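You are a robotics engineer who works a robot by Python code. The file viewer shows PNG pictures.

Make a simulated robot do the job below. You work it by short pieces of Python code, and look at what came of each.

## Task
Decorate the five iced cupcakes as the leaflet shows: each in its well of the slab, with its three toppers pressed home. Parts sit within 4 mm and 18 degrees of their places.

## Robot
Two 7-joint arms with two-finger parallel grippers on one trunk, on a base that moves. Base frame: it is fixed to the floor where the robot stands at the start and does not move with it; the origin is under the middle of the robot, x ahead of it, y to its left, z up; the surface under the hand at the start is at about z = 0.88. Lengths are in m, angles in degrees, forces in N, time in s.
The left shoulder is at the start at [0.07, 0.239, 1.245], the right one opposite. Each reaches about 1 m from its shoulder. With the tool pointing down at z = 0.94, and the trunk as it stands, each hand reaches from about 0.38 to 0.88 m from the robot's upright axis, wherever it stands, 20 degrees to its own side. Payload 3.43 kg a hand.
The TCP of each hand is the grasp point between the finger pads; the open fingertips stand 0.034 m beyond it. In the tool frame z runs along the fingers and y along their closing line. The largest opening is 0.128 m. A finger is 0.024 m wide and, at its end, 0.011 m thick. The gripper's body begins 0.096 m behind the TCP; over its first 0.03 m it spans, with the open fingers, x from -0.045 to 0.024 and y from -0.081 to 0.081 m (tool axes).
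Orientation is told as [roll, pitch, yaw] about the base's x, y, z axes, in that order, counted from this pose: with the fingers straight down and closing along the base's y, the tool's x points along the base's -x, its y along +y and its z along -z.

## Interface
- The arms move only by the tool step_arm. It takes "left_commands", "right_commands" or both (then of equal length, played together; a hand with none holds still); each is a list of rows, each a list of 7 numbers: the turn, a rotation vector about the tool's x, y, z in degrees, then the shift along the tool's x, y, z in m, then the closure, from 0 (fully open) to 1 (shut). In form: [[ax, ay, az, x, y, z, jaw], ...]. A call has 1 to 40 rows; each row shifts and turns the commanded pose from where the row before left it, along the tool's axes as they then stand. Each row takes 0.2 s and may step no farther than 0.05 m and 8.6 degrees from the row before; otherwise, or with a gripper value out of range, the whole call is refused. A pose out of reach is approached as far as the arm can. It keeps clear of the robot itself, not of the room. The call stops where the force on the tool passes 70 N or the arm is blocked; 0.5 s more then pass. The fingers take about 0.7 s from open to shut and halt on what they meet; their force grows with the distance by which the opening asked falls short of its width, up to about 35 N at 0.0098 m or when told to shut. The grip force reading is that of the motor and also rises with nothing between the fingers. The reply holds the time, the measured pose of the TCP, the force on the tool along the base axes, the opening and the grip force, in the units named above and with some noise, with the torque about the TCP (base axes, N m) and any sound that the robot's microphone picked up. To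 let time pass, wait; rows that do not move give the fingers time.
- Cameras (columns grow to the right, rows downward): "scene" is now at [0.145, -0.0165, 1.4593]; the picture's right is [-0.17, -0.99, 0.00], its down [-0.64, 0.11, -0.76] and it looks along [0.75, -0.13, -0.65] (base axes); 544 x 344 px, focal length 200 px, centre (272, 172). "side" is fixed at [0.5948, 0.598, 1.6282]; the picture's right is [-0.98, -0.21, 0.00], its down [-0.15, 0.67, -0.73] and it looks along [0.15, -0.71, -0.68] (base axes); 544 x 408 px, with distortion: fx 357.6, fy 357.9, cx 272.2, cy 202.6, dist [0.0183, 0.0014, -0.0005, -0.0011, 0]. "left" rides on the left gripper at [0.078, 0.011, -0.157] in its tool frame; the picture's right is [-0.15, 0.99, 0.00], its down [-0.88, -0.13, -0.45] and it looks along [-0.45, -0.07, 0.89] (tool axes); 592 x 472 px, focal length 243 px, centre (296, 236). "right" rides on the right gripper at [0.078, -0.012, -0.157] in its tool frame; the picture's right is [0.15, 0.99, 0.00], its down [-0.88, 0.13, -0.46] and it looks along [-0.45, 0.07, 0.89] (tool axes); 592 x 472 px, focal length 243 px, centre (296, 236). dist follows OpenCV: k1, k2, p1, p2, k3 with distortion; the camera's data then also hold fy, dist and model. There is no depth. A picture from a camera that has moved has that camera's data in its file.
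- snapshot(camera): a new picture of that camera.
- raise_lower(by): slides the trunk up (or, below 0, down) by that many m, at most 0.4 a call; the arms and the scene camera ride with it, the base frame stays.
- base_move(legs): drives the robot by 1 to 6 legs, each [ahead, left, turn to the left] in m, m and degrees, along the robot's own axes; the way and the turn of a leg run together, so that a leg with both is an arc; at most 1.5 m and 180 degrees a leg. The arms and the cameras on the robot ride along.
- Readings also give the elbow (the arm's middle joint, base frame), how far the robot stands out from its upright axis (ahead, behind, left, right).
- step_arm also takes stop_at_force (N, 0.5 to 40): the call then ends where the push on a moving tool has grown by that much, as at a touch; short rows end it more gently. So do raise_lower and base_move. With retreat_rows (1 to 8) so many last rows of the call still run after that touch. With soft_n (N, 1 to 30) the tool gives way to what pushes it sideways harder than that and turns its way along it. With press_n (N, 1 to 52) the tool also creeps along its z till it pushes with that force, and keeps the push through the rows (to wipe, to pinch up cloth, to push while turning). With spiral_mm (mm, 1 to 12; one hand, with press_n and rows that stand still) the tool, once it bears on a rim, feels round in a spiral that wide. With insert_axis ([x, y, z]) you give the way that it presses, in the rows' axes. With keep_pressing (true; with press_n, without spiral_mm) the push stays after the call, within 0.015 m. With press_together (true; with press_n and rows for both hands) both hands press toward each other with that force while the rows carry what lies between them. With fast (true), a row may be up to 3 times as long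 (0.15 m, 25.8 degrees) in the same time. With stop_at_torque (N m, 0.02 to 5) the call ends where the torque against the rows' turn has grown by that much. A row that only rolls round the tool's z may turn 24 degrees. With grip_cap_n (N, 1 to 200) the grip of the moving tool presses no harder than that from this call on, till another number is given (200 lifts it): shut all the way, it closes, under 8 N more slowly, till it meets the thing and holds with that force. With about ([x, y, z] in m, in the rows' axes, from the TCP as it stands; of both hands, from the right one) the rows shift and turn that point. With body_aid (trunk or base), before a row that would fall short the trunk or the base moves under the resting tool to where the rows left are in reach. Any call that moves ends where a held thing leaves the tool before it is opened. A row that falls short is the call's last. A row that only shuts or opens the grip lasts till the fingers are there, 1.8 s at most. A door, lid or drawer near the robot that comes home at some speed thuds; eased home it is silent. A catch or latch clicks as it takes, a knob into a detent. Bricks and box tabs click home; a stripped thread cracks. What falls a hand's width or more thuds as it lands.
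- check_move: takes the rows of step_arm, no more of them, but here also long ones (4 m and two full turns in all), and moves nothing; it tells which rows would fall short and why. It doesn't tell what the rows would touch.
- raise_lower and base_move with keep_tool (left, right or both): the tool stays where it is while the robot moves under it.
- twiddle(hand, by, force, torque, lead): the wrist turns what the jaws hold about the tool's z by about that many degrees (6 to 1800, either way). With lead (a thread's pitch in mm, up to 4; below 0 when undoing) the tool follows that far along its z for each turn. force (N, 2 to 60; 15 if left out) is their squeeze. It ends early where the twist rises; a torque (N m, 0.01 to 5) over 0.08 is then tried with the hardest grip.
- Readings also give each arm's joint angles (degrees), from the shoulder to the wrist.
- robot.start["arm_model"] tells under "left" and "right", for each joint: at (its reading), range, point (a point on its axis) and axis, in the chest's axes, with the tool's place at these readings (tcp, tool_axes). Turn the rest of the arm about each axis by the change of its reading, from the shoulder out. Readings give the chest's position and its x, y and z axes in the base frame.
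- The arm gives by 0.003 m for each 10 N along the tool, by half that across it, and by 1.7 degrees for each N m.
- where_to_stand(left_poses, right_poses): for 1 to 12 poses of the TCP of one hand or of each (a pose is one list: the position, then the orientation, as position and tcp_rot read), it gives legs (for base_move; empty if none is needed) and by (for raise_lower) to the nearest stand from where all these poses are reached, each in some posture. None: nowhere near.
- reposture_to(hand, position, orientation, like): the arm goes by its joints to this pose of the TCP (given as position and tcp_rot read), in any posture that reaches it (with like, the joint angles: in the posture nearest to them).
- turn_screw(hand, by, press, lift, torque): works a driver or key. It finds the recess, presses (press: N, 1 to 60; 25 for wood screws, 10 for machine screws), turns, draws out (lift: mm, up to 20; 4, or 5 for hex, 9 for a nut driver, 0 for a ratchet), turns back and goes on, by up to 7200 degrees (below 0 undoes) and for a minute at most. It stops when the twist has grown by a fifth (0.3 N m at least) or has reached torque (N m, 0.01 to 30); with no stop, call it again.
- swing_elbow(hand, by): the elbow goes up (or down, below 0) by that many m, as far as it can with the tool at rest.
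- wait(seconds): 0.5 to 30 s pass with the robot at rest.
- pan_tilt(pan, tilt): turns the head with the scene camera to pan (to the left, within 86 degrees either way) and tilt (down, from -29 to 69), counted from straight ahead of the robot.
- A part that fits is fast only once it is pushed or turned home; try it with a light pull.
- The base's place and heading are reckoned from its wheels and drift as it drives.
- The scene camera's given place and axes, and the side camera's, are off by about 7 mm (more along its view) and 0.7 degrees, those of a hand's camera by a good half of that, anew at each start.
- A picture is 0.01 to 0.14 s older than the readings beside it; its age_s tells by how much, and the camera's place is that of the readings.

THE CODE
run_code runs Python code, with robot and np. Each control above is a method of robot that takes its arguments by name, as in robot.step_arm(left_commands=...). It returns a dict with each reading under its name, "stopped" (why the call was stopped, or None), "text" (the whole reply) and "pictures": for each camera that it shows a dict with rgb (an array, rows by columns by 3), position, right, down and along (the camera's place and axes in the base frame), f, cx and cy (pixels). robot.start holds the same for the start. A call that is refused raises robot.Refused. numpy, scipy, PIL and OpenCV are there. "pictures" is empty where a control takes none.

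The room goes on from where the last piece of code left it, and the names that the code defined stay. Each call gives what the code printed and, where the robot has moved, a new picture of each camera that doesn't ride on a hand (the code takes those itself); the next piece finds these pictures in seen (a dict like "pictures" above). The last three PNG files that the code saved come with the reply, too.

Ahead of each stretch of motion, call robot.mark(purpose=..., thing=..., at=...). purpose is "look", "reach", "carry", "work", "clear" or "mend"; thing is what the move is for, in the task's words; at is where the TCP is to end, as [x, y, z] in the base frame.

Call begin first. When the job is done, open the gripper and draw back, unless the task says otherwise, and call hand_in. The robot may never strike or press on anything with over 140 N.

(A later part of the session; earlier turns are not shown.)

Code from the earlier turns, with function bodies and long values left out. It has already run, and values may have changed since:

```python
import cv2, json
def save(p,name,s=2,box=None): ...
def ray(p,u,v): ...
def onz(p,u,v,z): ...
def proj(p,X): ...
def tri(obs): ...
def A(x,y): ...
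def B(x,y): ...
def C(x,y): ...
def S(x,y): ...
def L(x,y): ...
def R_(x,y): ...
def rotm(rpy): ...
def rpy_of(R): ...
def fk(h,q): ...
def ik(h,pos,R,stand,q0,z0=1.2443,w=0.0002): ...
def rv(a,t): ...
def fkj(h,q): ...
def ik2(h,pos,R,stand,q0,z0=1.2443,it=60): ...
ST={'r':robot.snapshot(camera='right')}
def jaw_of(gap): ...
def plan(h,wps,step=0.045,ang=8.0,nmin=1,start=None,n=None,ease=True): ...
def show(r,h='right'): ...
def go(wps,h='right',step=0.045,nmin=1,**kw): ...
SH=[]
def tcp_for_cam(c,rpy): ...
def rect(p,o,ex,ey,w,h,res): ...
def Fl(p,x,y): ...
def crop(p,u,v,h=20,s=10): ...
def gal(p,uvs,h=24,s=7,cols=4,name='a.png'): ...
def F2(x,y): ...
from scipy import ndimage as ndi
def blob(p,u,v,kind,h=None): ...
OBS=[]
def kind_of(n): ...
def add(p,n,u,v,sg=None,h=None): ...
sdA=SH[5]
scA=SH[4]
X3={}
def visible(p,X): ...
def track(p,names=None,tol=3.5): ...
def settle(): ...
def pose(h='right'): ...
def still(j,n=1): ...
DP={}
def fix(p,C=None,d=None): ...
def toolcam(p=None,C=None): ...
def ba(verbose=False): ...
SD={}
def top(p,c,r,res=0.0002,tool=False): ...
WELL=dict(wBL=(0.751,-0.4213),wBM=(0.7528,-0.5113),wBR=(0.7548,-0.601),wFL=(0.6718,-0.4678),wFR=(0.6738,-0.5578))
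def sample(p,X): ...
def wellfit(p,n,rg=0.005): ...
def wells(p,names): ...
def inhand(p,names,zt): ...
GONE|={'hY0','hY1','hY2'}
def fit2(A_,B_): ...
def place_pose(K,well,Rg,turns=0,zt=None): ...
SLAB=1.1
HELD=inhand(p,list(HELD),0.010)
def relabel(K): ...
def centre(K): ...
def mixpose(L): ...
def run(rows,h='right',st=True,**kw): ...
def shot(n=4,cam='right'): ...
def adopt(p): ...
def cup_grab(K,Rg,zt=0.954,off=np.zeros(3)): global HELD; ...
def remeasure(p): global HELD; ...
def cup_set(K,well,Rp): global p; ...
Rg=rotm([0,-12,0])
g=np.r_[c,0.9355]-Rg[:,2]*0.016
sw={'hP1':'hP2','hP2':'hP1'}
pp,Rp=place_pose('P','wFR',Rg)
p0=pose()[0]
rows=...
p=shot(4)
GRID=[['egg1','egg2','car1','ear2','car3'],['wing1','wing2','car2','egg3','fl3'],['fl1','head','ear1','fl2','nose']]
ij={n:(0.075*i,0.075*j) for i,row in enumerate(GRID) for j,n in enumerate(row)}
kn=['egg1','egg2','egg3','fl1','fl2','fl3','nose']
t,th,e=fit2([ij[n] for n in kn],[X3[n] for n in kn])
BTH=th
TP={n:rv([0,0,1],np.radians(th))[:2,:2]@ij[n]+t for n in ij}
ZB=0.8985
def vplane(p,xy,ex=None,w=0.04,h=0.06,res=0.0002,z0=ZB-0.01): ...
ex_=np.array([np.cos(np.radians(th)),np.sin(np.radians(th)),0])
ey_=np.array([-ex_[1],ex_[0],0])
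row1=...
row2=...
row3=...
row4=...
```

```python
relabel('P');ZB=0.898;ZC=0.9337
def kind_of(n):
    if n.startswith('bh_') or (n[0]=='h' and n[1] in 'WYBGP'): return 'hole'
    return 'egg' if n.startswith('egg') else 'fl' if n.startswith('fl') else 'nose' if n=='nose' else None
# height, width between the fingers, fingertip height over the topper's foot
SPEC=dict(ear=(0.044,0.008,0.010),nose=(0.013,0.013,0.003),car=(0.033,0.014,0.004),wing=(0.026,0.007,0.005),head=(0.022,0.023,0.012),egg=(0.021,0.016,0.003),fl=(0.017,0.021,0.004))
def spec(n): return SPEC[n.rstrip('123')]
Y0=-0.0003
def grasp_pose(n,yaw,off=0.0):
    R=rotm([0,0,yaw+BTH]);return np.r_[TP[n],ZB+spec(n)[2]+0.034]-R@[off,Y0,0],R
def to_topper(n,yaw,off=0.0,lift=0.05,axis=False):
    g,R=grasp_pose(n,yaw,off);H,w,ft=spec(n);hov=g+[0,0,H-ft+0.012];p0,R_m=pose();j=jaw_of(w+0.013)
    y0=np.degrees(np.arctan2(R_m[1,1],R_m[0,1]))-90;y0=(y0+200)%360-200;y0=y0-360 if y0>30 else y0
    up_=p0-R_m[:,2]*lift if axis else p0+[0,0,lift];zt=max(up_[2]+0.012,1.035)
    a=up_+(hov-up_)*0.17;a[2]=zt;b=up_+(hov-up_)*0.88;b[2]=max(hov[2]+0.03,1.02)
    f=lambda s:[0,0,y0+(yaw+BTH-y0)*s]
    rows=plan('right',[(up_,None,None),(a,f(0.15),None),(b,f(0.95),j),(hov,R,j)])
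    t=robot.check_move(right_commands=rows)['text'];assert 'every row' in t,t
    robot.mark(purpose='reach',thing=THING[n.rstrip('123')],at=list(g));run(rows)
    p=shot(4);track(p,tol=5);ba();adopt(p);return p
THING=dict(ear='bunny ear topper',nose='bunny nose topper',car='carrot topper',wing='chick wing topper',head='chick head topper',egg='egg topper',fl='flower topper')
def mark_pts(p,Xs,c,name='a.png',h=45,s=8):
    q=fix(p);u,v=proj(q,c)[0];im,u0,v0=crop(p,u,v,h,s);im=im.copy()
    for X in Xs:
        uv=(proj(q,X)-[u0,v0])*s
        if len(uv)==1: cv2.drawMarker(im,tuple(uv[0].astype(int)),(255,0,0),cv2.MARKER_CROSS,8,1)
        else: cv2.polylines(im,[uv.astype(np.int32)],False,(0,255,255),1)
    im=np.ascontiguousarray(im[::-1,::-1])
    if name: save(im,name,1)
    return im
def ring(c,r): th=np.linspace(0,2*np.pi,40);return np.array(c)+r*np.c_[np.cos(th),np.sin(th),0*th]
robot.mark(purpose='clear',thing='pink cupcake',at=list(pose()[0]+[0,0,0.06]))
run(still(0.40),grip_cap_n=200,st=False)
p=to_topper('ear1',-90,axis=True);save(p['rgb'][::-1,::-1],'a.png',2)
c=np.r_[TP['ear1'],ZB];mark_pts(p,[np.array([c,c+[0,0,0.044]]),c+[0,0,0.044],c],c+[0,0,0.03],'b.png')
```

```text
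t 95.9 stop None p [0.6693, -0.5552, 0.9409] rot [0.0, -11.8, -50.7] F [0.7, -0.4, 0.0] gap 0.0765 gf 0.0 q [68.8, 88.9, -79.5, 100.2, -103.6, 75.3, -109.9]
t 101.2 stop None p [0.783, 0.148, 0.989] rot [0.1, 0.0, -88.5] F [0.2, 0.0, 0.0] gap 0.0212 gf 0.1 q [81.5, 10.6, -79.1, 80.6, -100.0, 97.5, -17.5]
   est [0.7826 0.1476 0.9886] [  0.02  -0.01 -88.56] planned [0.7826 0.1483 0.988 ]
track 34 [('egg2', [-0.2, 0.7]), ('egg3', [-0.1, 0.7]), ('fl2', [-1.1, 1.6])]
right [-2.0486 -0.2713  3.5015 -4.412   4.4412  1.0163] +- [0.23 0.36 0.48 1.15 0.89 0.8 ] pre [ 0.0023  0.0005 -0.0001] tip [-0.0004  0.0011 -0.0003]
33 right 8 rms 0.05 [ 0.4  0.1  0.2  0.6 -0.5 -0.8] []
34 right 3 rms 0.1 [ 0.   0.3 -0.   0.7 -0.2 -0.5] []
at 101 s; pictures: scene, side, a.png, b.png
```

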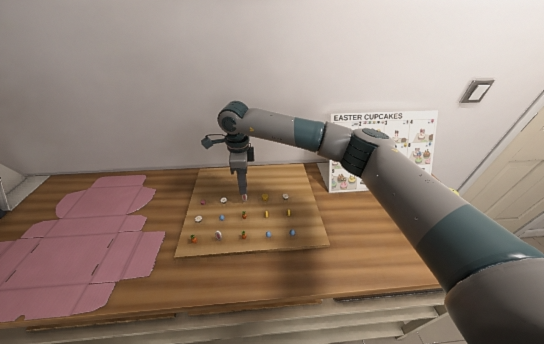

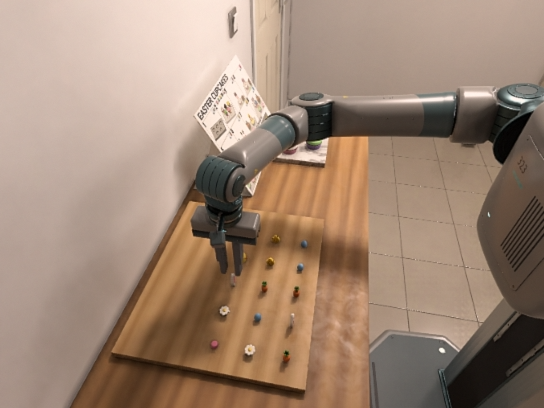

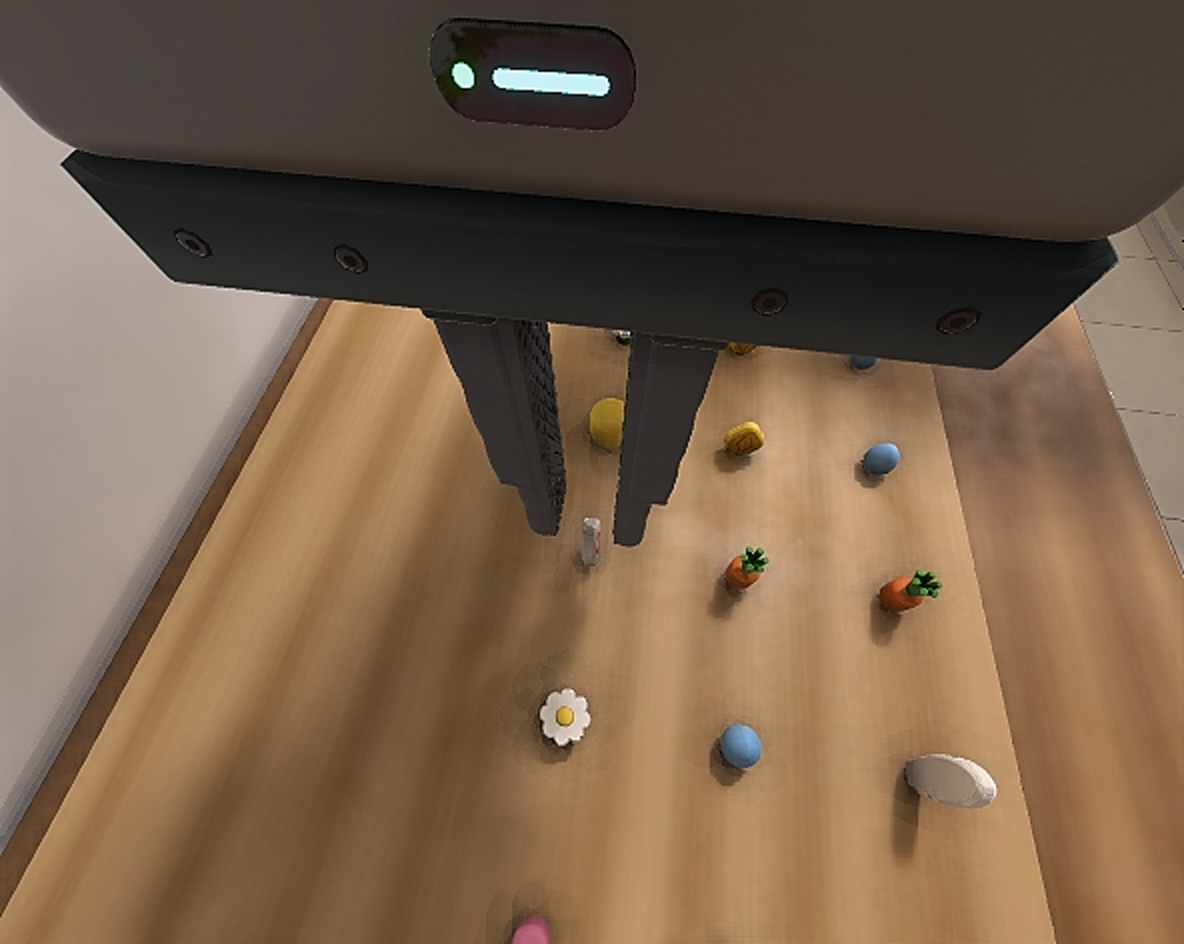

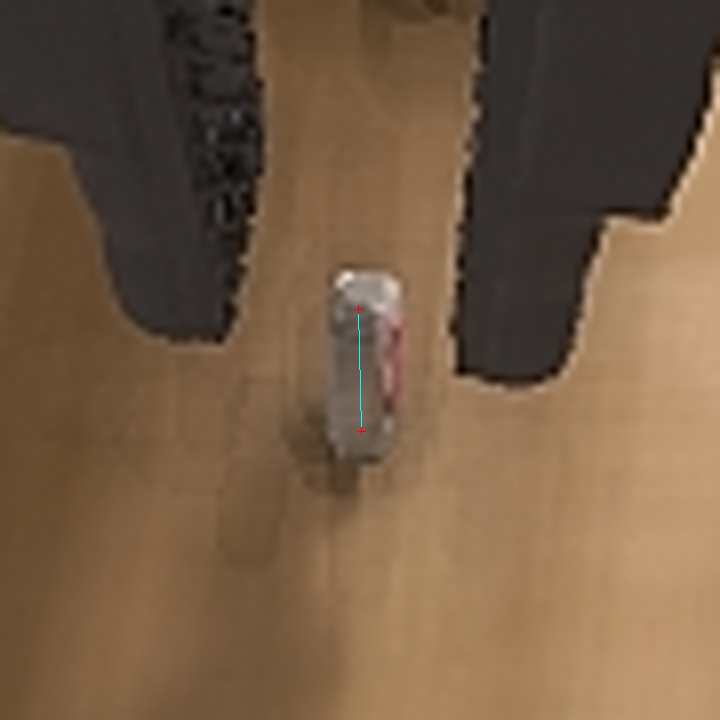

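```python
HOLD={}
def grab(n,yaw,off=0.0,cap=15):
    g,R=grasp_pose(n,yaw,off);GONE.add(n)
    robot.mark(purpose='reach',thing=THING[n.rstrip('123')],at=list(g))
    go([(g,R,None)],nmin=3)
    p=shot(4);track(p,tol=5);ba();adopt(p);T,R=pose()
    HOLD.update(n=n,foot=R.T@(np.r_[TP[n],ZB]-T),Rg=R,pre=p);print('foot in tool',HOLD['foot']*1e3)
    r=run(still(1.0),grip_cap_n=cap);HOLD['shut']=shot(4);HOLD['foot'][1]=Y0;return r
def tool_view(ps,name='b.png',h=36,s=7):
    T=[]
    for p in ps:
        q=dict(p);q.update(R=np.eye(3),tcp=np.zeros(3),id='tool',pre=False);f=HOLD['foot'];H,w,ft=spec(HOLD['n'])
        T.append(mark_pts(q,[np.array([f,f-[0,0,H]]),f,f-[0,0,H],f+[0,0,0.012]],f-[0,0,0.008],None,h,s))
    save(np.hstack(T),name,1)
r=grab('ear1',-90)
p0=pose()[0];robot.mark(purpose='carry',thing='bunny ear topper',at=list(X3['hW1']+[0,0,0.044]))
r=run(plan('right',[(p0+[0,0,0.03],None,None)],n=4),stop_at_force=None) if False else run(plan('right',[(p0+[0,0,0.035],None,None)],n=4))
p=shot(4);save(p['rgb'][::-1,::-1],'a.png',2);tool_view([HOLD['pre'],HOLD['shut'],p]);print(r['text'][-900:])
```

```text
t 102.3 stop None p [0.7831, 0.1497, 0.9431] rot [0.1, 0.0, -88.5] F [-0.1, 0.3, 0.7] gap 0.0212 gf 0.2 q [78.2, 10.4, -81.2, 79.8, -102.8, 94.2, -18.1]
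   est [0.7827 0.1489 0.9424] [  0.04  -0.02 -88.53] planned [0.7826 0.1483 0.942 ]
track 35 [('egg2', [1.0, -0.2]), ('egg3', [1.6, -1.1]), ('fl2', [1.7, -0.9])]
right [-2.0537 -0.2647  3.6218 -4.4087  4.3674  1.1441] +- [0.23 0.36 0.48 1.12 0.87 0.79] pre [ 0.0022  0.0004 -0.0001] tip [-0.0004  0.001  -0.0003]
34 right 3 rms 0.16 [ 0.3  0.5  0.   0.9 -0.4 -0.8] []
35 right 3 rms 0.13 [-0.6 -0.3  0.  -0.1  0.5 -0. ] []
foot in tool [-0.936  -0.1077 44.7303]
t 103.2 stop None p [0.7833, 0.1494, 0.9428] rot [0.0, -0.1, -88.5] F [0.3, -0.2, -0.4] gap 0.0062 gf 14.1 q [78.3, 10.3, -81.3, 79.5, -102.7, 94.3, -18.2]
   est [0.7824 0.1493 0.9426] [  0.    -0.09 -88.52] planned [0.7823 0.1493 0.9427]
t 104.5 stop None p [0.7814, 0.1498, 0.9785] rot [0.1, 0.0, -88.5] F [0.3, -0.3, 0.5] gap 0.0062 gf 14.5 q [80.9, 10.3, -79.9, 80.1, -100.5, 96.7, -17.6]
   est [0.7823 0.1494 0.9781] [  0.02  -0.11 -88.51] planned [0.7824 0.1493 0.9776]
[-0.1, 0.0, 25.8]
left_contact_force: [-0.2, 0.7, -0.3]
left_ft_torque: [-0.01, 0.0, -0.02]
left_finger_gap: 0.1281
left_grip_force: 0.0
left_joint angles: [104.4, 92.8, -76.5, 130.4, -71.7, 111.3, -118.8]
left_elbow: [0.1506, 0.7438, 1.2542]
right_position: [0.7814, 0.1498, 0.9785]
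right_tcp_rot: [0.1, 0.0, -88.5]
right_contact_force: [0.3, -0.3, 0.5]
right_ft_torque: [-0.04, 0.0, -0.03]
right_finger_gap: 0.0062
right_grip_force: 14.5
right_joint angles: [80.9, 10.3, -79.9, 80.1, -100.5, 96.7, -17.6]
right_elbow: [0.6557, -0.1665, 1.1851]
right joints allow a turn about the tool's z of: [190.0, -150.0]
trunk travel left (down, up): [-0.725, 0.215]
robot x, y, heading: [0.1371, 0.0688, 5.5]
stands out: [0.716, 0.299, 0.745, 0.356]
chest position: [0.1403, 0.0737, 1.2446]
chest axes: [[0.9955, 0.0948, -0.0034], [-0.0948, 0.9955, -0.002], [0.0032, 0.0023, 1.0]]
head pan, tilt: [-9.9, 40.1]
at 104 s; pictures: scene, side, a.png, b.png
```

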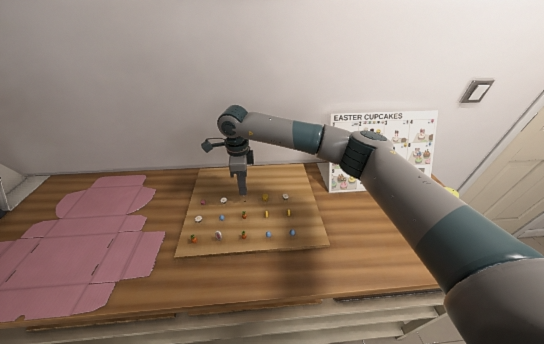

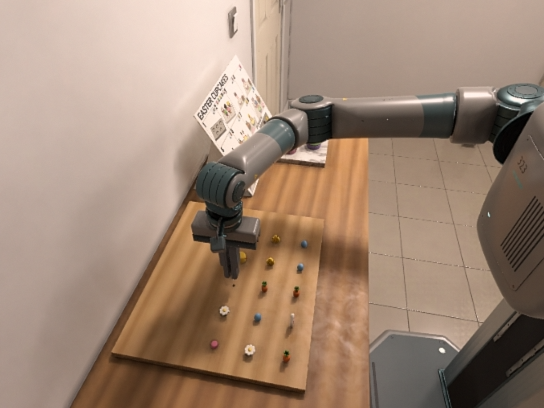

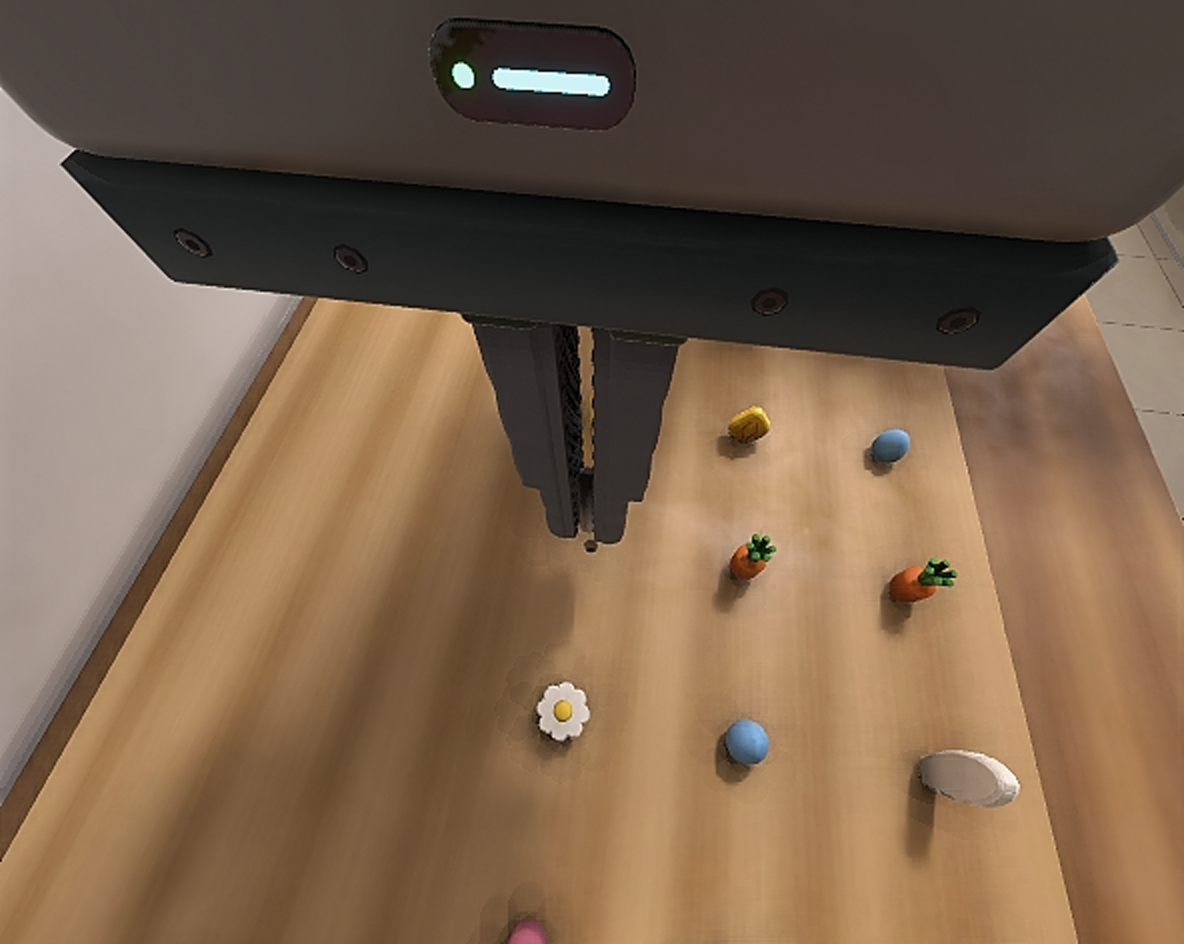

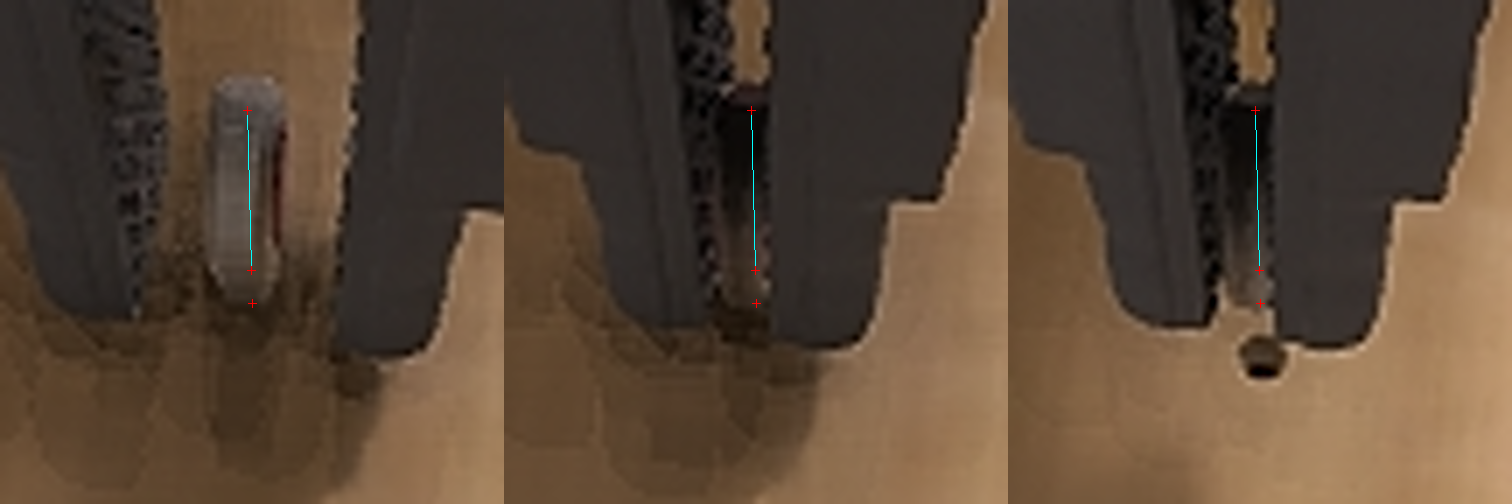

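```python
Y0=-0.0001;HOLD['foot'][1]=Y0
def hole_tool(p,X,h=5):
    uv=proj(fix(p),X)[0];b=blob(p,*uv,'hole',h);T=p['tcp']+DP.get(p['id'],np.zeros(6))[:3]
    return b,uv
def lifted(p):
    n=HOLD['n'];track(p,tol=5);X3['bh_'+n]=np.r_[TP[n],ZB];b,uv=hole_tool(p,X3['bh_'+n])
    ba();adopt(p);T,R=pose()
    if b is not None:
        print('board hole px',np.round(b,1),'in tool',onz(toolcam(p),b[0],b[1],T[2]-ZB)*1e3,'world',onz(fix(p),b[0],b[1],ZB),TP[n])
lifted(p)
HOV=0.036
def seat_pose(hole,R): return np.r_[X3[hole][:2],ZC]-R@HOLD['foot']
CUPH=[f'h{k}{i}' for k in 'YBWGP' for i in range(3)]
def to_hole(hole,yaw=None,lift=0.0,zt=1.05,via=None):
    p0,R_m=pose();R=rotm([0,0,yaw+SLAB]) if yaw is not None else rv([0,0,1],np.radians(SLAB-BTH))@rotm([0,0,rpy_of(HOLD['Rg'])[2]]);HOLD['Rp']=R;HOLD['hole']=hole
    s=seat_pose(hole,R);hov=s+[0,0,HOV];up_=p0+[0,0,lift]
    a=up_+(hov-up_)*0.15;a[2]=max(up_[2]+0.03,1.01);b=up_+(hov-up_)*0.62;b[2]=zt;c=up_+(hov-up_)*0.93;c[2]=max(zt-0.005,hov[2]+0.015)
    wp=([(up_,None,None)] if lift else [])+[(a,None,None),(b,R,None),(c,R,None),(hov,R,None)]
    rows=plan('right',wp);t=robot.check_move(right_commands=rows)['text'];assert 'every row' in t,t
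    robot.mark(purpose='carry',thing=THING[HOLD['n'].rstrip('123')],at=list(s));run(rows)
    p=shot(5);track(p,CUPH,tol=4);b,uv=hole_tool(p,X3[hole])
    if b is not None and np.hypot(*(uv-b[:2]))<4: print('target px',np.round(b,1),'pred',uv)
    ba();adopt(p);T,R_m=pose();print('hole in tool (fit)',R_m.T@(np.r_[X3[hole][:2],ZC]-T)*1e3,'foot',HOLD['foot']*1e3)
    if b is not None: print('hole in tool (direct)',onz(toolcam(p),b[0],b[1],T[2]-ZC)*1e3)
    save(p['rgb'][::-1,::-1],'a.png',2);mark_pts(p,[X3[n] for n in CUPH],X3[hole],'b.png',45,7);return p
p=to_hole('hW1')
```

```text
track 37 [('egg2', [-0.3, 0.3]), ('egg3', [-0.6, 0.1]), ('fl2', [-0.6, 0.1])]
right [-2.0638 -0.247   3.5979 -4.3257  4.4403  1.1778] +- [0.23 0.35 0.47 1.11 0.86 0.79] pre [ 0.0022  0.0004 -0.    ] tip [-0.0004  0.001  -0.0003]
35 right 3 rms 0.13 [-0.6 -0.3  0.  -0.1  0.6  0.2] []
37 right 3 rms 0.05 [ 0.2  0.1 -0.1  0.1 -0.5 -0.7] []
board hole px [295.4 200.2  46.1] in tool [-3.219  -1.2984 80.6005] world [0.7813 0.1461 0.898 ] [0.7823 0.1483]
t 108.3 stop None p [0.7609, -0.433, 1.0115] rot [-0.4, 0.2, -88.9] F [1.2, -0.1, -0.2] gap 0.0062 gf 14.5 q [76.6, 70.3, -71.0, 89.1, -94.5, 96.4, -67.7]
   est [ 0.7605 -0.432   1.0129] [ -0.21   0.07 -88.89] planned [ 0.7604 -0.4318  1.0144]
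track 38 [('hW0', [-0.1, -0.6]), ('hW2', [0.1, -0.7]), ('hG0', [-0.4, -0.3]), ('hG1', [0.1, -0.7]), ('hG2', [-0.8, -0.3]), ('hP0', [-0.0, -0.2]), ('hP1', [-0.1, -0.2])]
target px [297.2 198.4  25.9] pred [297.2989 199.141 ]
right [-2.043  -0.249   3.5467 -4.4448  4.4154  1.0442] +- [0.22 0.35 0.47 1.1  0.86 0.78] pre [ 0.0022  0.0005 -0.0001] tip [-0.0004  0.001  -0.0003]
37 right 3 rms 0.05 [ 0.2  0.1 -0.1  0.1 -0.5 -0.8] []
38 right 5 rms 0.05 [ 0.1 -0.3  0.1 -0.6 -0.2  0.2] []
hole in tool (fit) [-0.3135  0.2375 77.7287] foot [-0.936  -0.1    44.7303]
hole in tool (direct) [-0.1079  0.0811 77.7289]
at 108 s; pictures: scene, side, a.png, b.png
```

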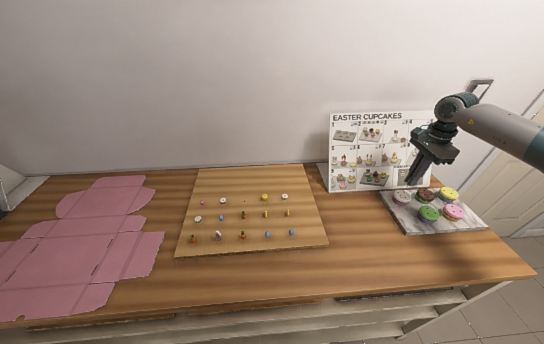

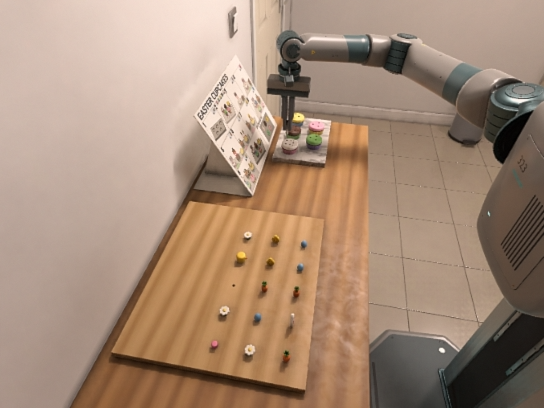

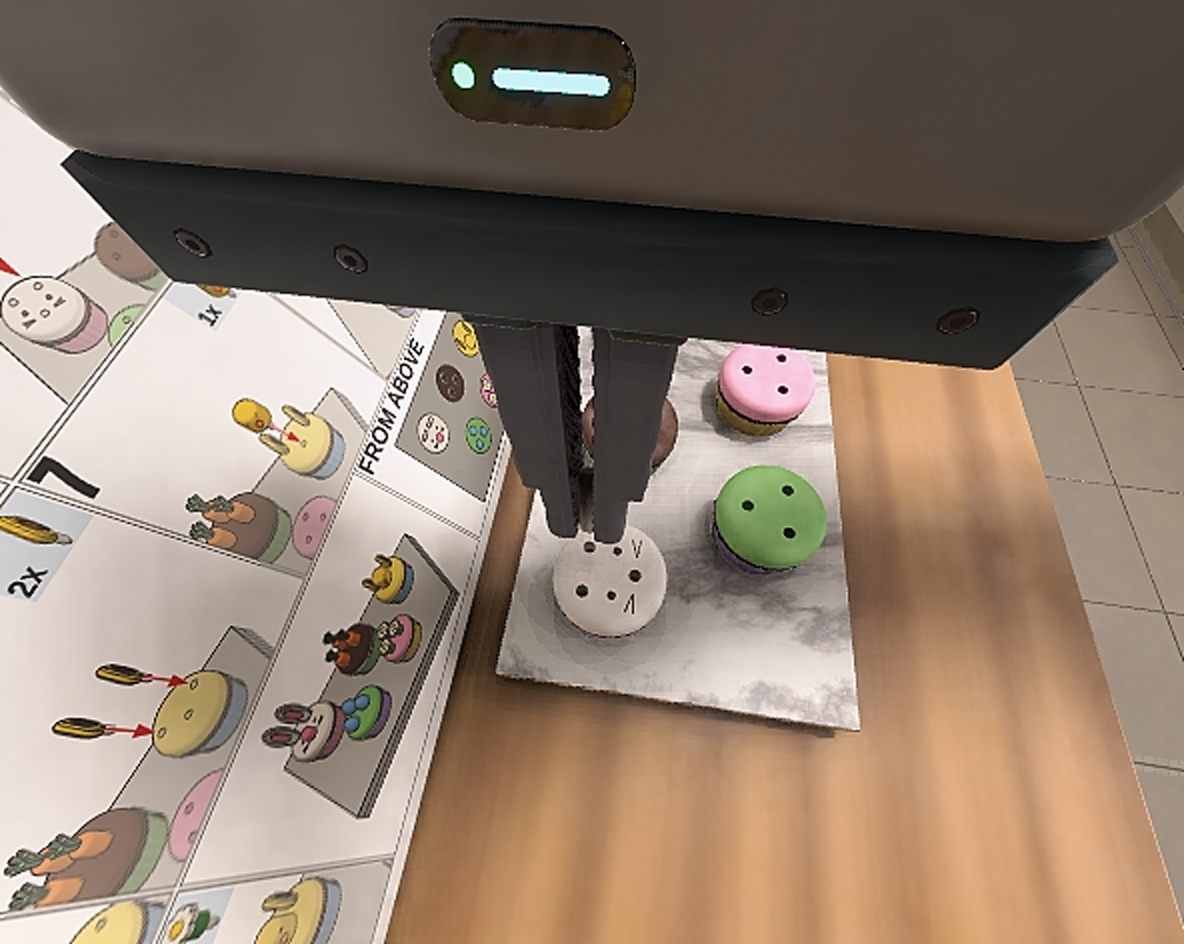

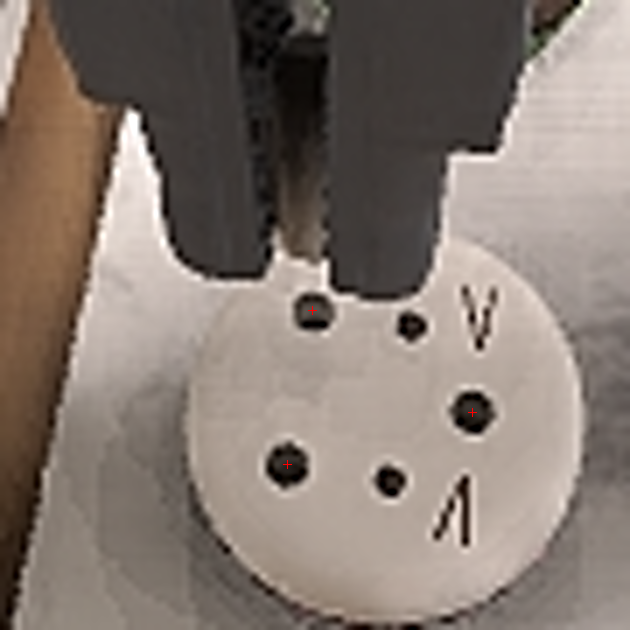

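```python
def disc(p,u,v,rad):
    # dark disc centre, robust to a finger close by
    g=p['rgb'].astype(float).mean(2);th=np.radians(np.arange(0,360,10));best=(-1e9,)
    for du in np.arange(-2.5,2.51,0.1):
        for dv in np.arange(-2.5,2.51,0.1):
            f=lambda r:ndi.map_coordinates(g,[v+dv-0.5+r*np.sin(th),u+du-0.5+r*np.cos(th)],order=1)
            s=np.tanh((f(rad+0.6)-f(rad-0.6))/60).mean()
            if s>best[0]:best=(s,u+du,v+dv)
    return best
q=SH[37];b=disc(q,*proj(fix(q),X3['bh_ear1'])[0],2.9);print(b,onz(toolcam(q),b[1],b[2],0.0806)*1e3,onz(fix(q),b[1],b[2],ZB))
b=disc(p,297.2,198.4,2.9);print(b)
def foot_h(): T,R=pose();return (T+R@HOLD['foot'])[2]-ZC
R=HOLD['Rp'];s=seat_pose('hW1',R)
robot.mark(purpose='work',thing='bunny ear topper',at=list(s))
run(plan('right',[(s+[0,0,0.018],R,None)],n=2))
p=shot(4);track(p,CUPH,tol=4);ba();adopt(p);T,R_m=pose();print('hole in tool',R_m.T@(np.r_[X3['hW1'][:2],ZC]-T)*1e3)
s=seat_pose('hW1',R)
rows=plan('right',[(s+[0,0,0.014],R,None),(s+[0,0,-0.002],R,None)],n=5,ease=False)
r=run(rows,stop_at_force=4);print('foot height',foot_h());print([l for l in r['text'].split('\n') if 'sound' in l or 'heard' in l or 'click' in l])
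p=shot(4);save(p['rgb'][::-1,::-1],'a.png',2);tool_view([HOLD['shut'],p])
```

```text
(np.float64(0.686857359380263), np.float64(296.70565713748795), np.float64(198.95662387353602)) [-1.7022 -0.1414 80.6   ] [0.7824 0.1477 0.898 ]
(np.float64(0.9519277312252584), np.float64(297.2), np.float64(198.4))
t 109.1 stop None p [0.7613, -0.4321, 0.9962] rot [0.1, 0.0, -89.0] F [-0.5, 0.7, 0.9] gap 0.0062 gf 14.1 q [75.1, 70.4, -71.3, 89.6, -95.1, 94.4, -67.4]
   est [ 0.7611 -0.4319  0.9961] [  0.04  -0.01 -88.91] planned [ 0.7605 -0.4317  0.9964]
track 39 [('hW0', [0.9, 0.8]), ('hW2', [0.8, 0.9]), ('hG0', [1.2, 0.6]), ('hG1', [1.4, 0.5]), ('hG2', [1.3, 0.4]), ('hP1', [1.0, 0.3])]
right [-2.0704 -0.2773  3.6489 -4.3635  4.4378  1.1999] +- [0.22 0.35 0.47 1.1  0.85 0.77] pre [ 0.0022  0.0004 -0.    ] tip [-0.0004  0.001  -0.0002]
38 right 6 rms 0.08 [ 0.4 -0.4 -0.1 -0.5 -1.1  0.2] []
39 right 6 rms 0.08 [-0.5  0.5  0.1  0.5  1.2 -0.5] []
hole in tool [-1.2408 -0.5425 62.1804]
t 110.7 stop None p [0.7604, -0.4299, 0.9768] rot [0.2, 0.0, -89.0] F [-0.3, -0.2, -0.3] gap 0.0062 gf 14.7 q [73.2, 70.4, -71.7, 89.5, -95.7, 92.0, -67.5]
   est [ 0.7608 -0.4311  0.9766] [  0.07  -0.01 -88.92] planned [ 0.7607 -0.4318  0.9764]
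foot height -0.0018769498485236014
['heard: snap']
at 111 s; pictures: scene, side, a.png, b.png
```

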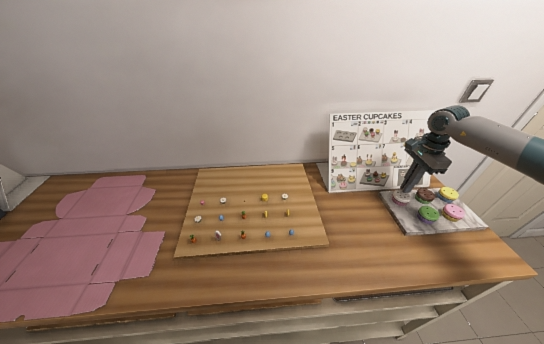

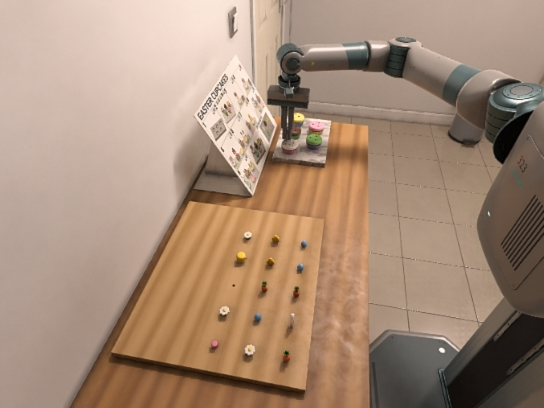

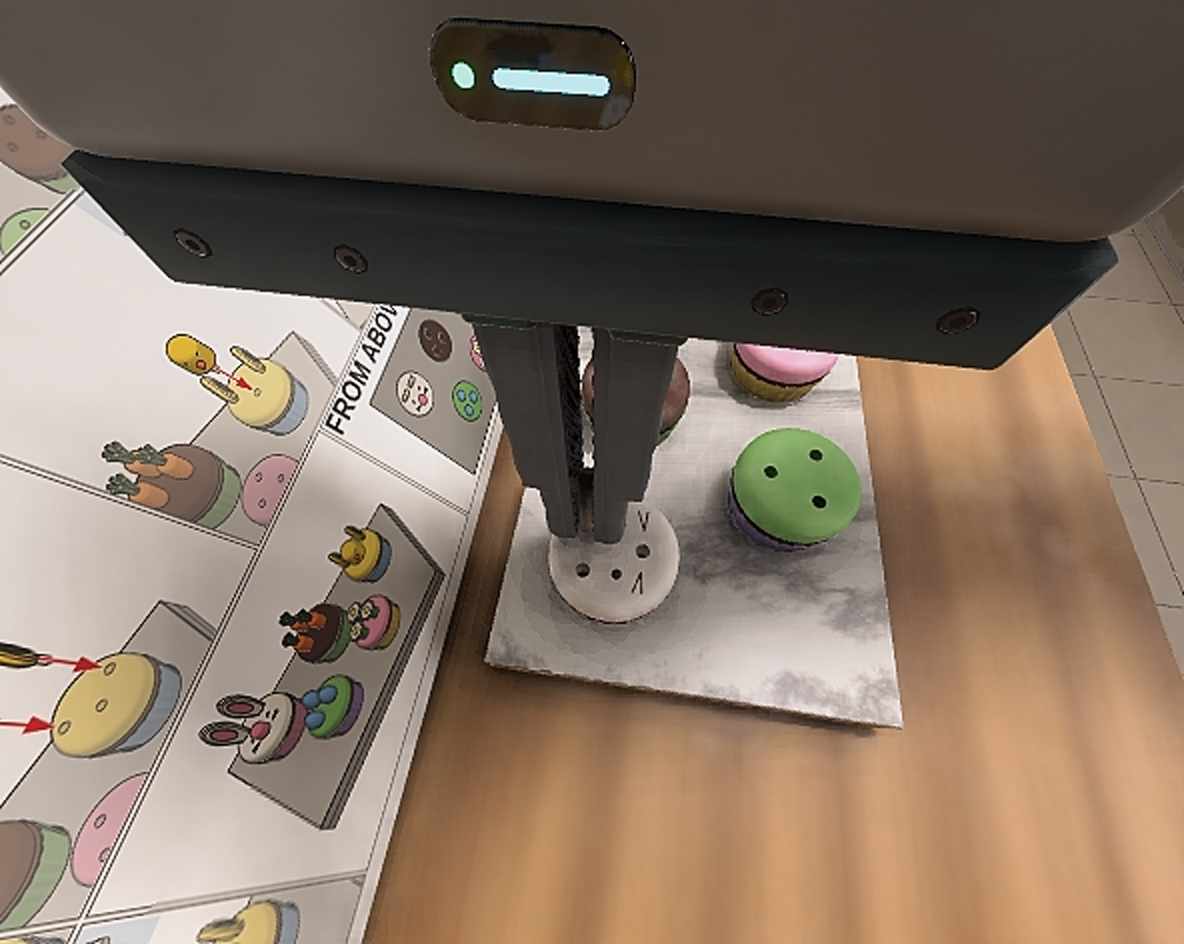

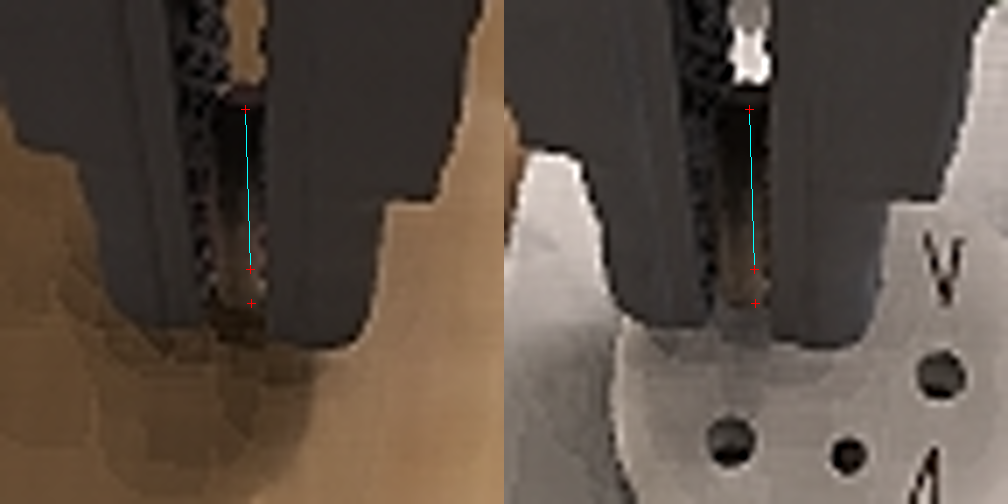

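```python
def heard(r): return [l for l in r['text'].split('\n') if 'heard' in l]
r=run([[0,0,0,0,0,0.002,1.0]]*2,stop_at_force=6);print('foot height',foot_h(),heard(r))
p=shot(4);tool_view([HOLD['shut'],p]);track(p,['hW0','hW2','hG0','hG1','hG2'],tol=4)
```

```text
t 111.9 stop stopped in row 2 (right hand): the force on the tool changed by as much as was asked; the commanded pose now lies on the row's line, as far along as the tool got p [0.7616, -0.431, 0.9782] rot [0.1, 0.0, -89.0] F [0.3, -1.3, -0.2] gap 0.0062 gf 14.3 q [73.2, 70.3, -71.7, 89.4, -95.7, 92.2, -67.6]
   est [ 0.7623 -0.4313  0.978 ] [  0.1   -0.05 -88.91] planned [ 0.7608 -0.4311  0.9726]
foot height -0.0004520243185505146 []
track 41 [('hW0', [1.3, -0.1]), ('hW2', [1.3, -0.8]), ('hG0', [0.8, 0.4]), ('hG1', [0.8, 0.4]), ('hG2', [0.7, 0.5])]
at 112 s; pictures: scene, side, b.png
```

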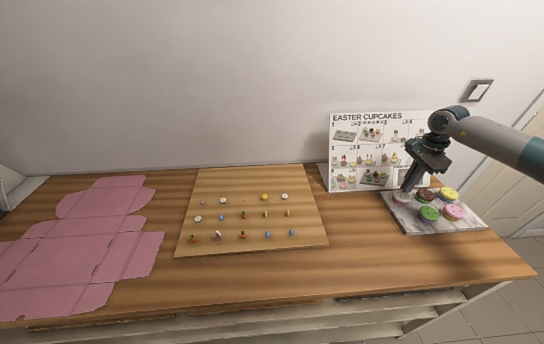

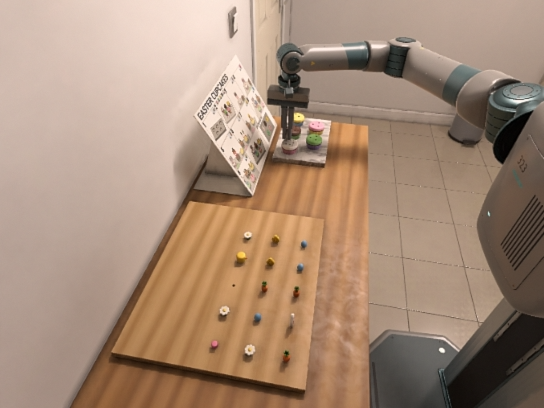

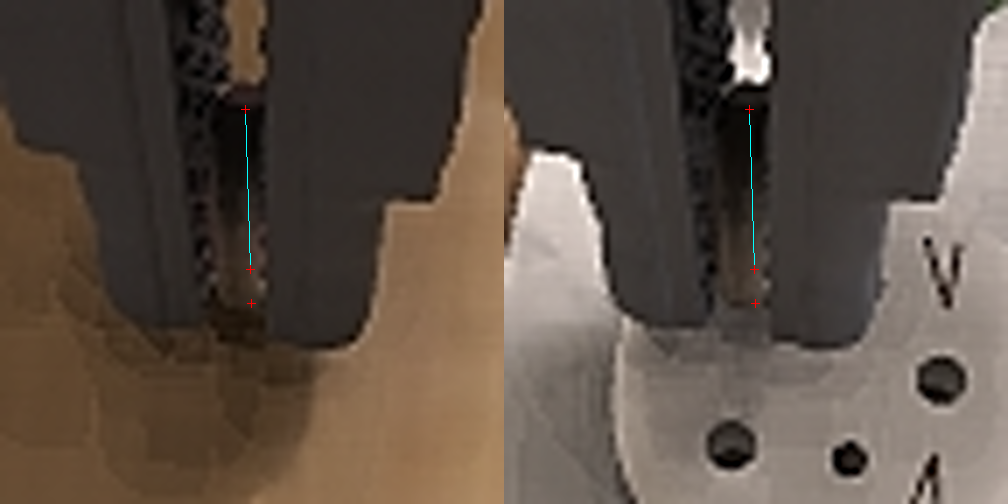

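```python
for i in (39,40,41):
    q=SH[i];out=[]
    for n in ['hW0','hW2','hG0','hG1','hG2']:
        b=blob(q,*proj(fix(q),X3[n])[0],'hole',7);out.append(np.round(b[:2],2).tolist())
    print(i,q['tcp'],out)
print(r['text'][:400])
for k,v in r.items():
    if k.startswith('right') or k in('sound','heard'): print(k,v)
a=shot(8,'side');b=shot(8,'scene')
save(np.hstack([crop(a,291,135,25,12)[0],crop(b,405,190,25,12)[0]]),'a.png',1)
```

```text
39 [ 0.7617 -0.432   0.9958] [[272.39, 189.67], [300.26, 181.8], [212.94, 226.42], [190.85, 212.17], [191.93, 234.35]]
40 [ 0.7609 -0.4304  0.9767] [[270.58, 196.31], [300.52, 186.92], [206.48, 235.99], [182.44, 221.01], [183.92, 244.36]]
41 [ 0.7623 -0.4313  0.978 ] [[270.53, 195.64], [300.57, 186.4], [206.44, 234.99], [182.42, 219.97], [183.83, 243.42]]
t: 111.9
left_position: [0.4257, 0.5916, 1.1487]
left_tcp_rot: [0.0, 0.0, 25.8]
left_contact_force: [-0.4, 0.1, -0.3]
left_ft_torque: [-0.03, 0.01, 0.01]
left_finger_gap: 0.1281
left_grip_force: 0.0
left_joint angles: [104.3, 92.8, -76.6, 130.2, -71.9, 111.2, -119.1]
left_elbow: [0.1506, 0.7438, 1.2542]
right_position: [0.7616, -0.431, 0.9782]
right_tcp_rot: [0.1, 0.0, -89.0]
right_contact_force: 
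right_position [0.7616, -0.431, 0.9782]
right_tcp_rot [0.1, 0.0, -89.0]
right_contact_force [0.3, -1.3, -0.2]
right_ft_torque [-0.02, 0.01, 0.01]
right_finger_gap 0.0062
right_grip_force 14.3
right_joint angles [73.2, 70.3, -71.7, 89.4, -95.7, 92.2, -67.6]
right_elbow [0.4363, -0.535, 1.2085]
right joints allow a turn about the tool's z of [240.0, -100.0]
at 112 s; pictures: a.png
```

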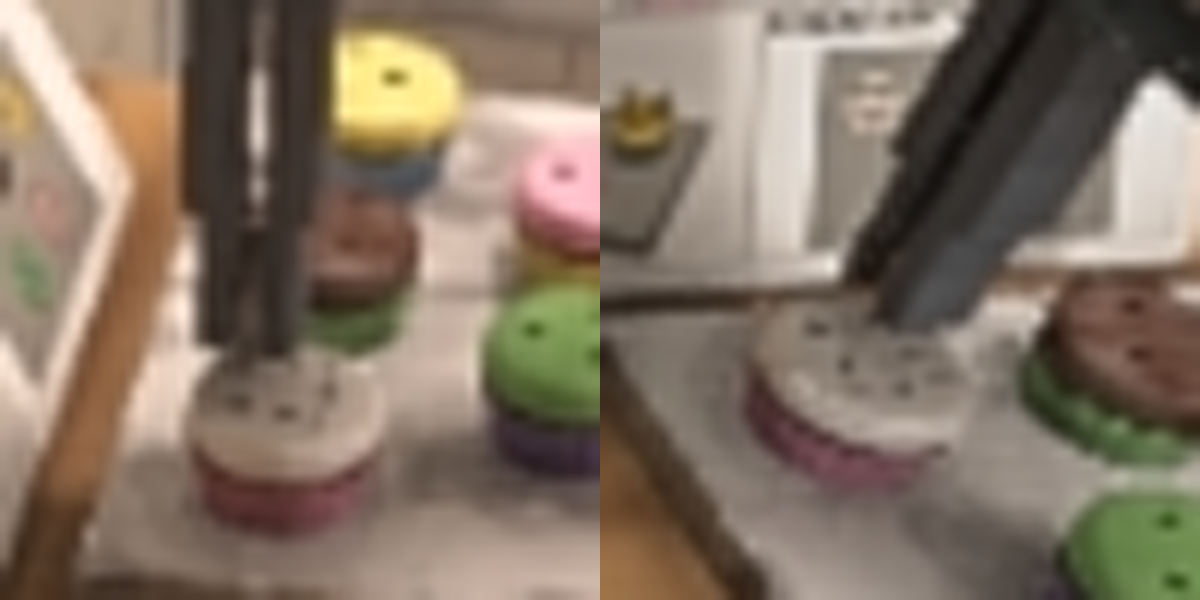

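```python
robot.mark(purpose='work',thing='bunny ear topper',at=list(pose()[0]+[0,0,0.003]))
r=run([[0,0,0,0,0,-0.003,1.0]],stop_at_force=2.5);print('foot height',foot_h(),heard(r))
q=shot(4);print([np.round(blob(q,*uv,'hole',7)[:2],2).tolist() for uv in [[270.53, 195.64], [300.57, 186.4], [206.44, 234.99], [182.42, 219.97], [183.83, 243.42]]])
tool_view([SH[41],q])
```

```text
t 112.7 stop None p [0.7602, -0.4309, 0.9798] rot [0.1, 0.0, -89.0] F [0.0, 0.5, -0.3] gap 0.0062 gf 14.1 q [73.4, 70.4, -71.5, 89.5, -95.6, 92.4, -67.6]
   est [ 0.7612 -0.4314  0.9803] [  0.08  -0.02 -88.94] planned [ 0.7623 -0.4313  0.981 ]
foot height 0.0018610551174179646 []
[[270.56, 195.61], [300.58, 186.38], [207.39, 233.96], [183.53, 219.05], [185.0, 242.41]]
at 113 s; pictures: scene, side, b.png
```

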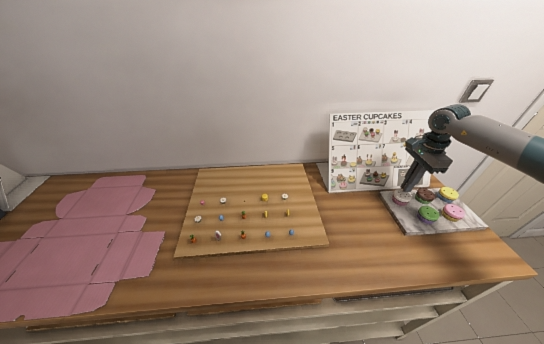

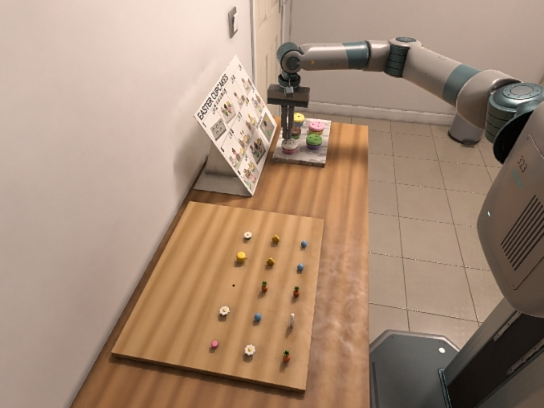

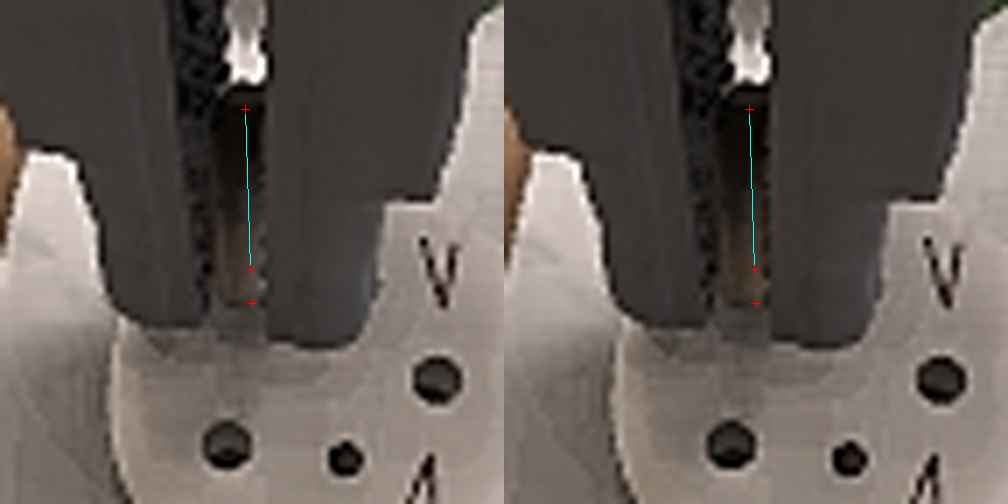

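```python
r=run([[0,0,0,0,0,0.003,1.0]]*2,stop_at_force=3);print('foot height',foot_h(),heard(r))
def renew(K):
    # a cupcake may have shifted in its well: its holes start afresh
    k=len(SH)
    for i in range(3):
        n=f'h{K}{i}';OBS[:]=[(o[0],f'old{k}'+n,*o[2:]) if o[1]==n else o for o in OBS];X3[f'old{k}'+n]=X3[n].copy()
def release(extra=0.007):
    GONE.add(HOLD['hole']);robot.mark(purpose='clear',thing=THING[HOLD['n'].rstrip('123')],at=list(pose()[0]+[0,0,0.05]))
    r=run(still(jaw_of(spec(HOLD['n'])[1]+extra)),grip_cap_n=200,st=False);print(heard(r))
renew('W');release()
p=to_topper('ear2',-90);save(p['rgb'][::-1,::-1],'a.png',2)
c=np.r_[TP['ear2'],ZB];mark_pts(p,[np.array([c,c+[0,0,0.044]]),c+[0,0,0.044],c],c+[0,0,0.03],'b.png',36,7)
```

```text
t 113.8 stop stopped in row 2 (right hand): the force on the tool changed by as much as was asked; the commanded pose now lies on the row's line, as far along as the tool got p [0.7608, -0.4312, 0.9774] rot [0.1, 0.0, -89.0] F [0.0, 0.0, -0.7] gap 0.0062 gf 14.3 q [73.1, 70.3, -71.6, 89.4, -95.7, 92.2, -67.6]
   est [ 0.7611 -0.4318  0.9772] [  0.1   -0.03 -89.03] planned [ 0.7612 -0.4314  0.9743]
foot height -0.0012717256137626531 []
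t 114.3 stop None p [0.7608, -0.4311, 0.9774] rot [0.0, 0.0, -89.0] F [-0.3, -0.2, 0.3] gap 0.0153 gf 0.1 q [73.1, 70.2, -71.6, 89.4, -95.7, 92.3, -67.6]
[]
t 119.8 stop None p [0.627, 0.2191, 0.9882] rot [0.4, 0.2, -88.1] F [-0.8, 0.5, -0.3] gap 0.0206 gf 0.0 q [83.0, 4.2, -84.2, 100.7, -96.5, 96.2, 9.3]
   est [0.6284 0.2192 0.9878] [  0.19   0.09 -88.32] planned [0.6305 0.2195 0.988 ]
track 45 [('egg3', [-0.1, 0.2]), ('fl2', [-0.1, 0.3]), ('fl3', [-0.6, 0.8]), ('nose', [-0.5, -0.1]), ('bh_ear1', [0.2, 0.3])]
right [-2.0927 -0.246   3.6781 -4.1334  4.5243  1.2631] +- [0.22 0.35 0.46 1.07 0.85 0.76] pre [0.0022 0.0003 0.0001] tip [-0.0004  0.001  -0.0002]
41 right 5 rms 0.27 [-0.6 -0.1 -0.2  0.4 -0.3 -1.3] []
45 right 4 rms 0.09 [ 0.1  0.1  0.   0.4 -0.2 -0. ] []
at 120 s; pictures: scene, side, a.png, b.png
```

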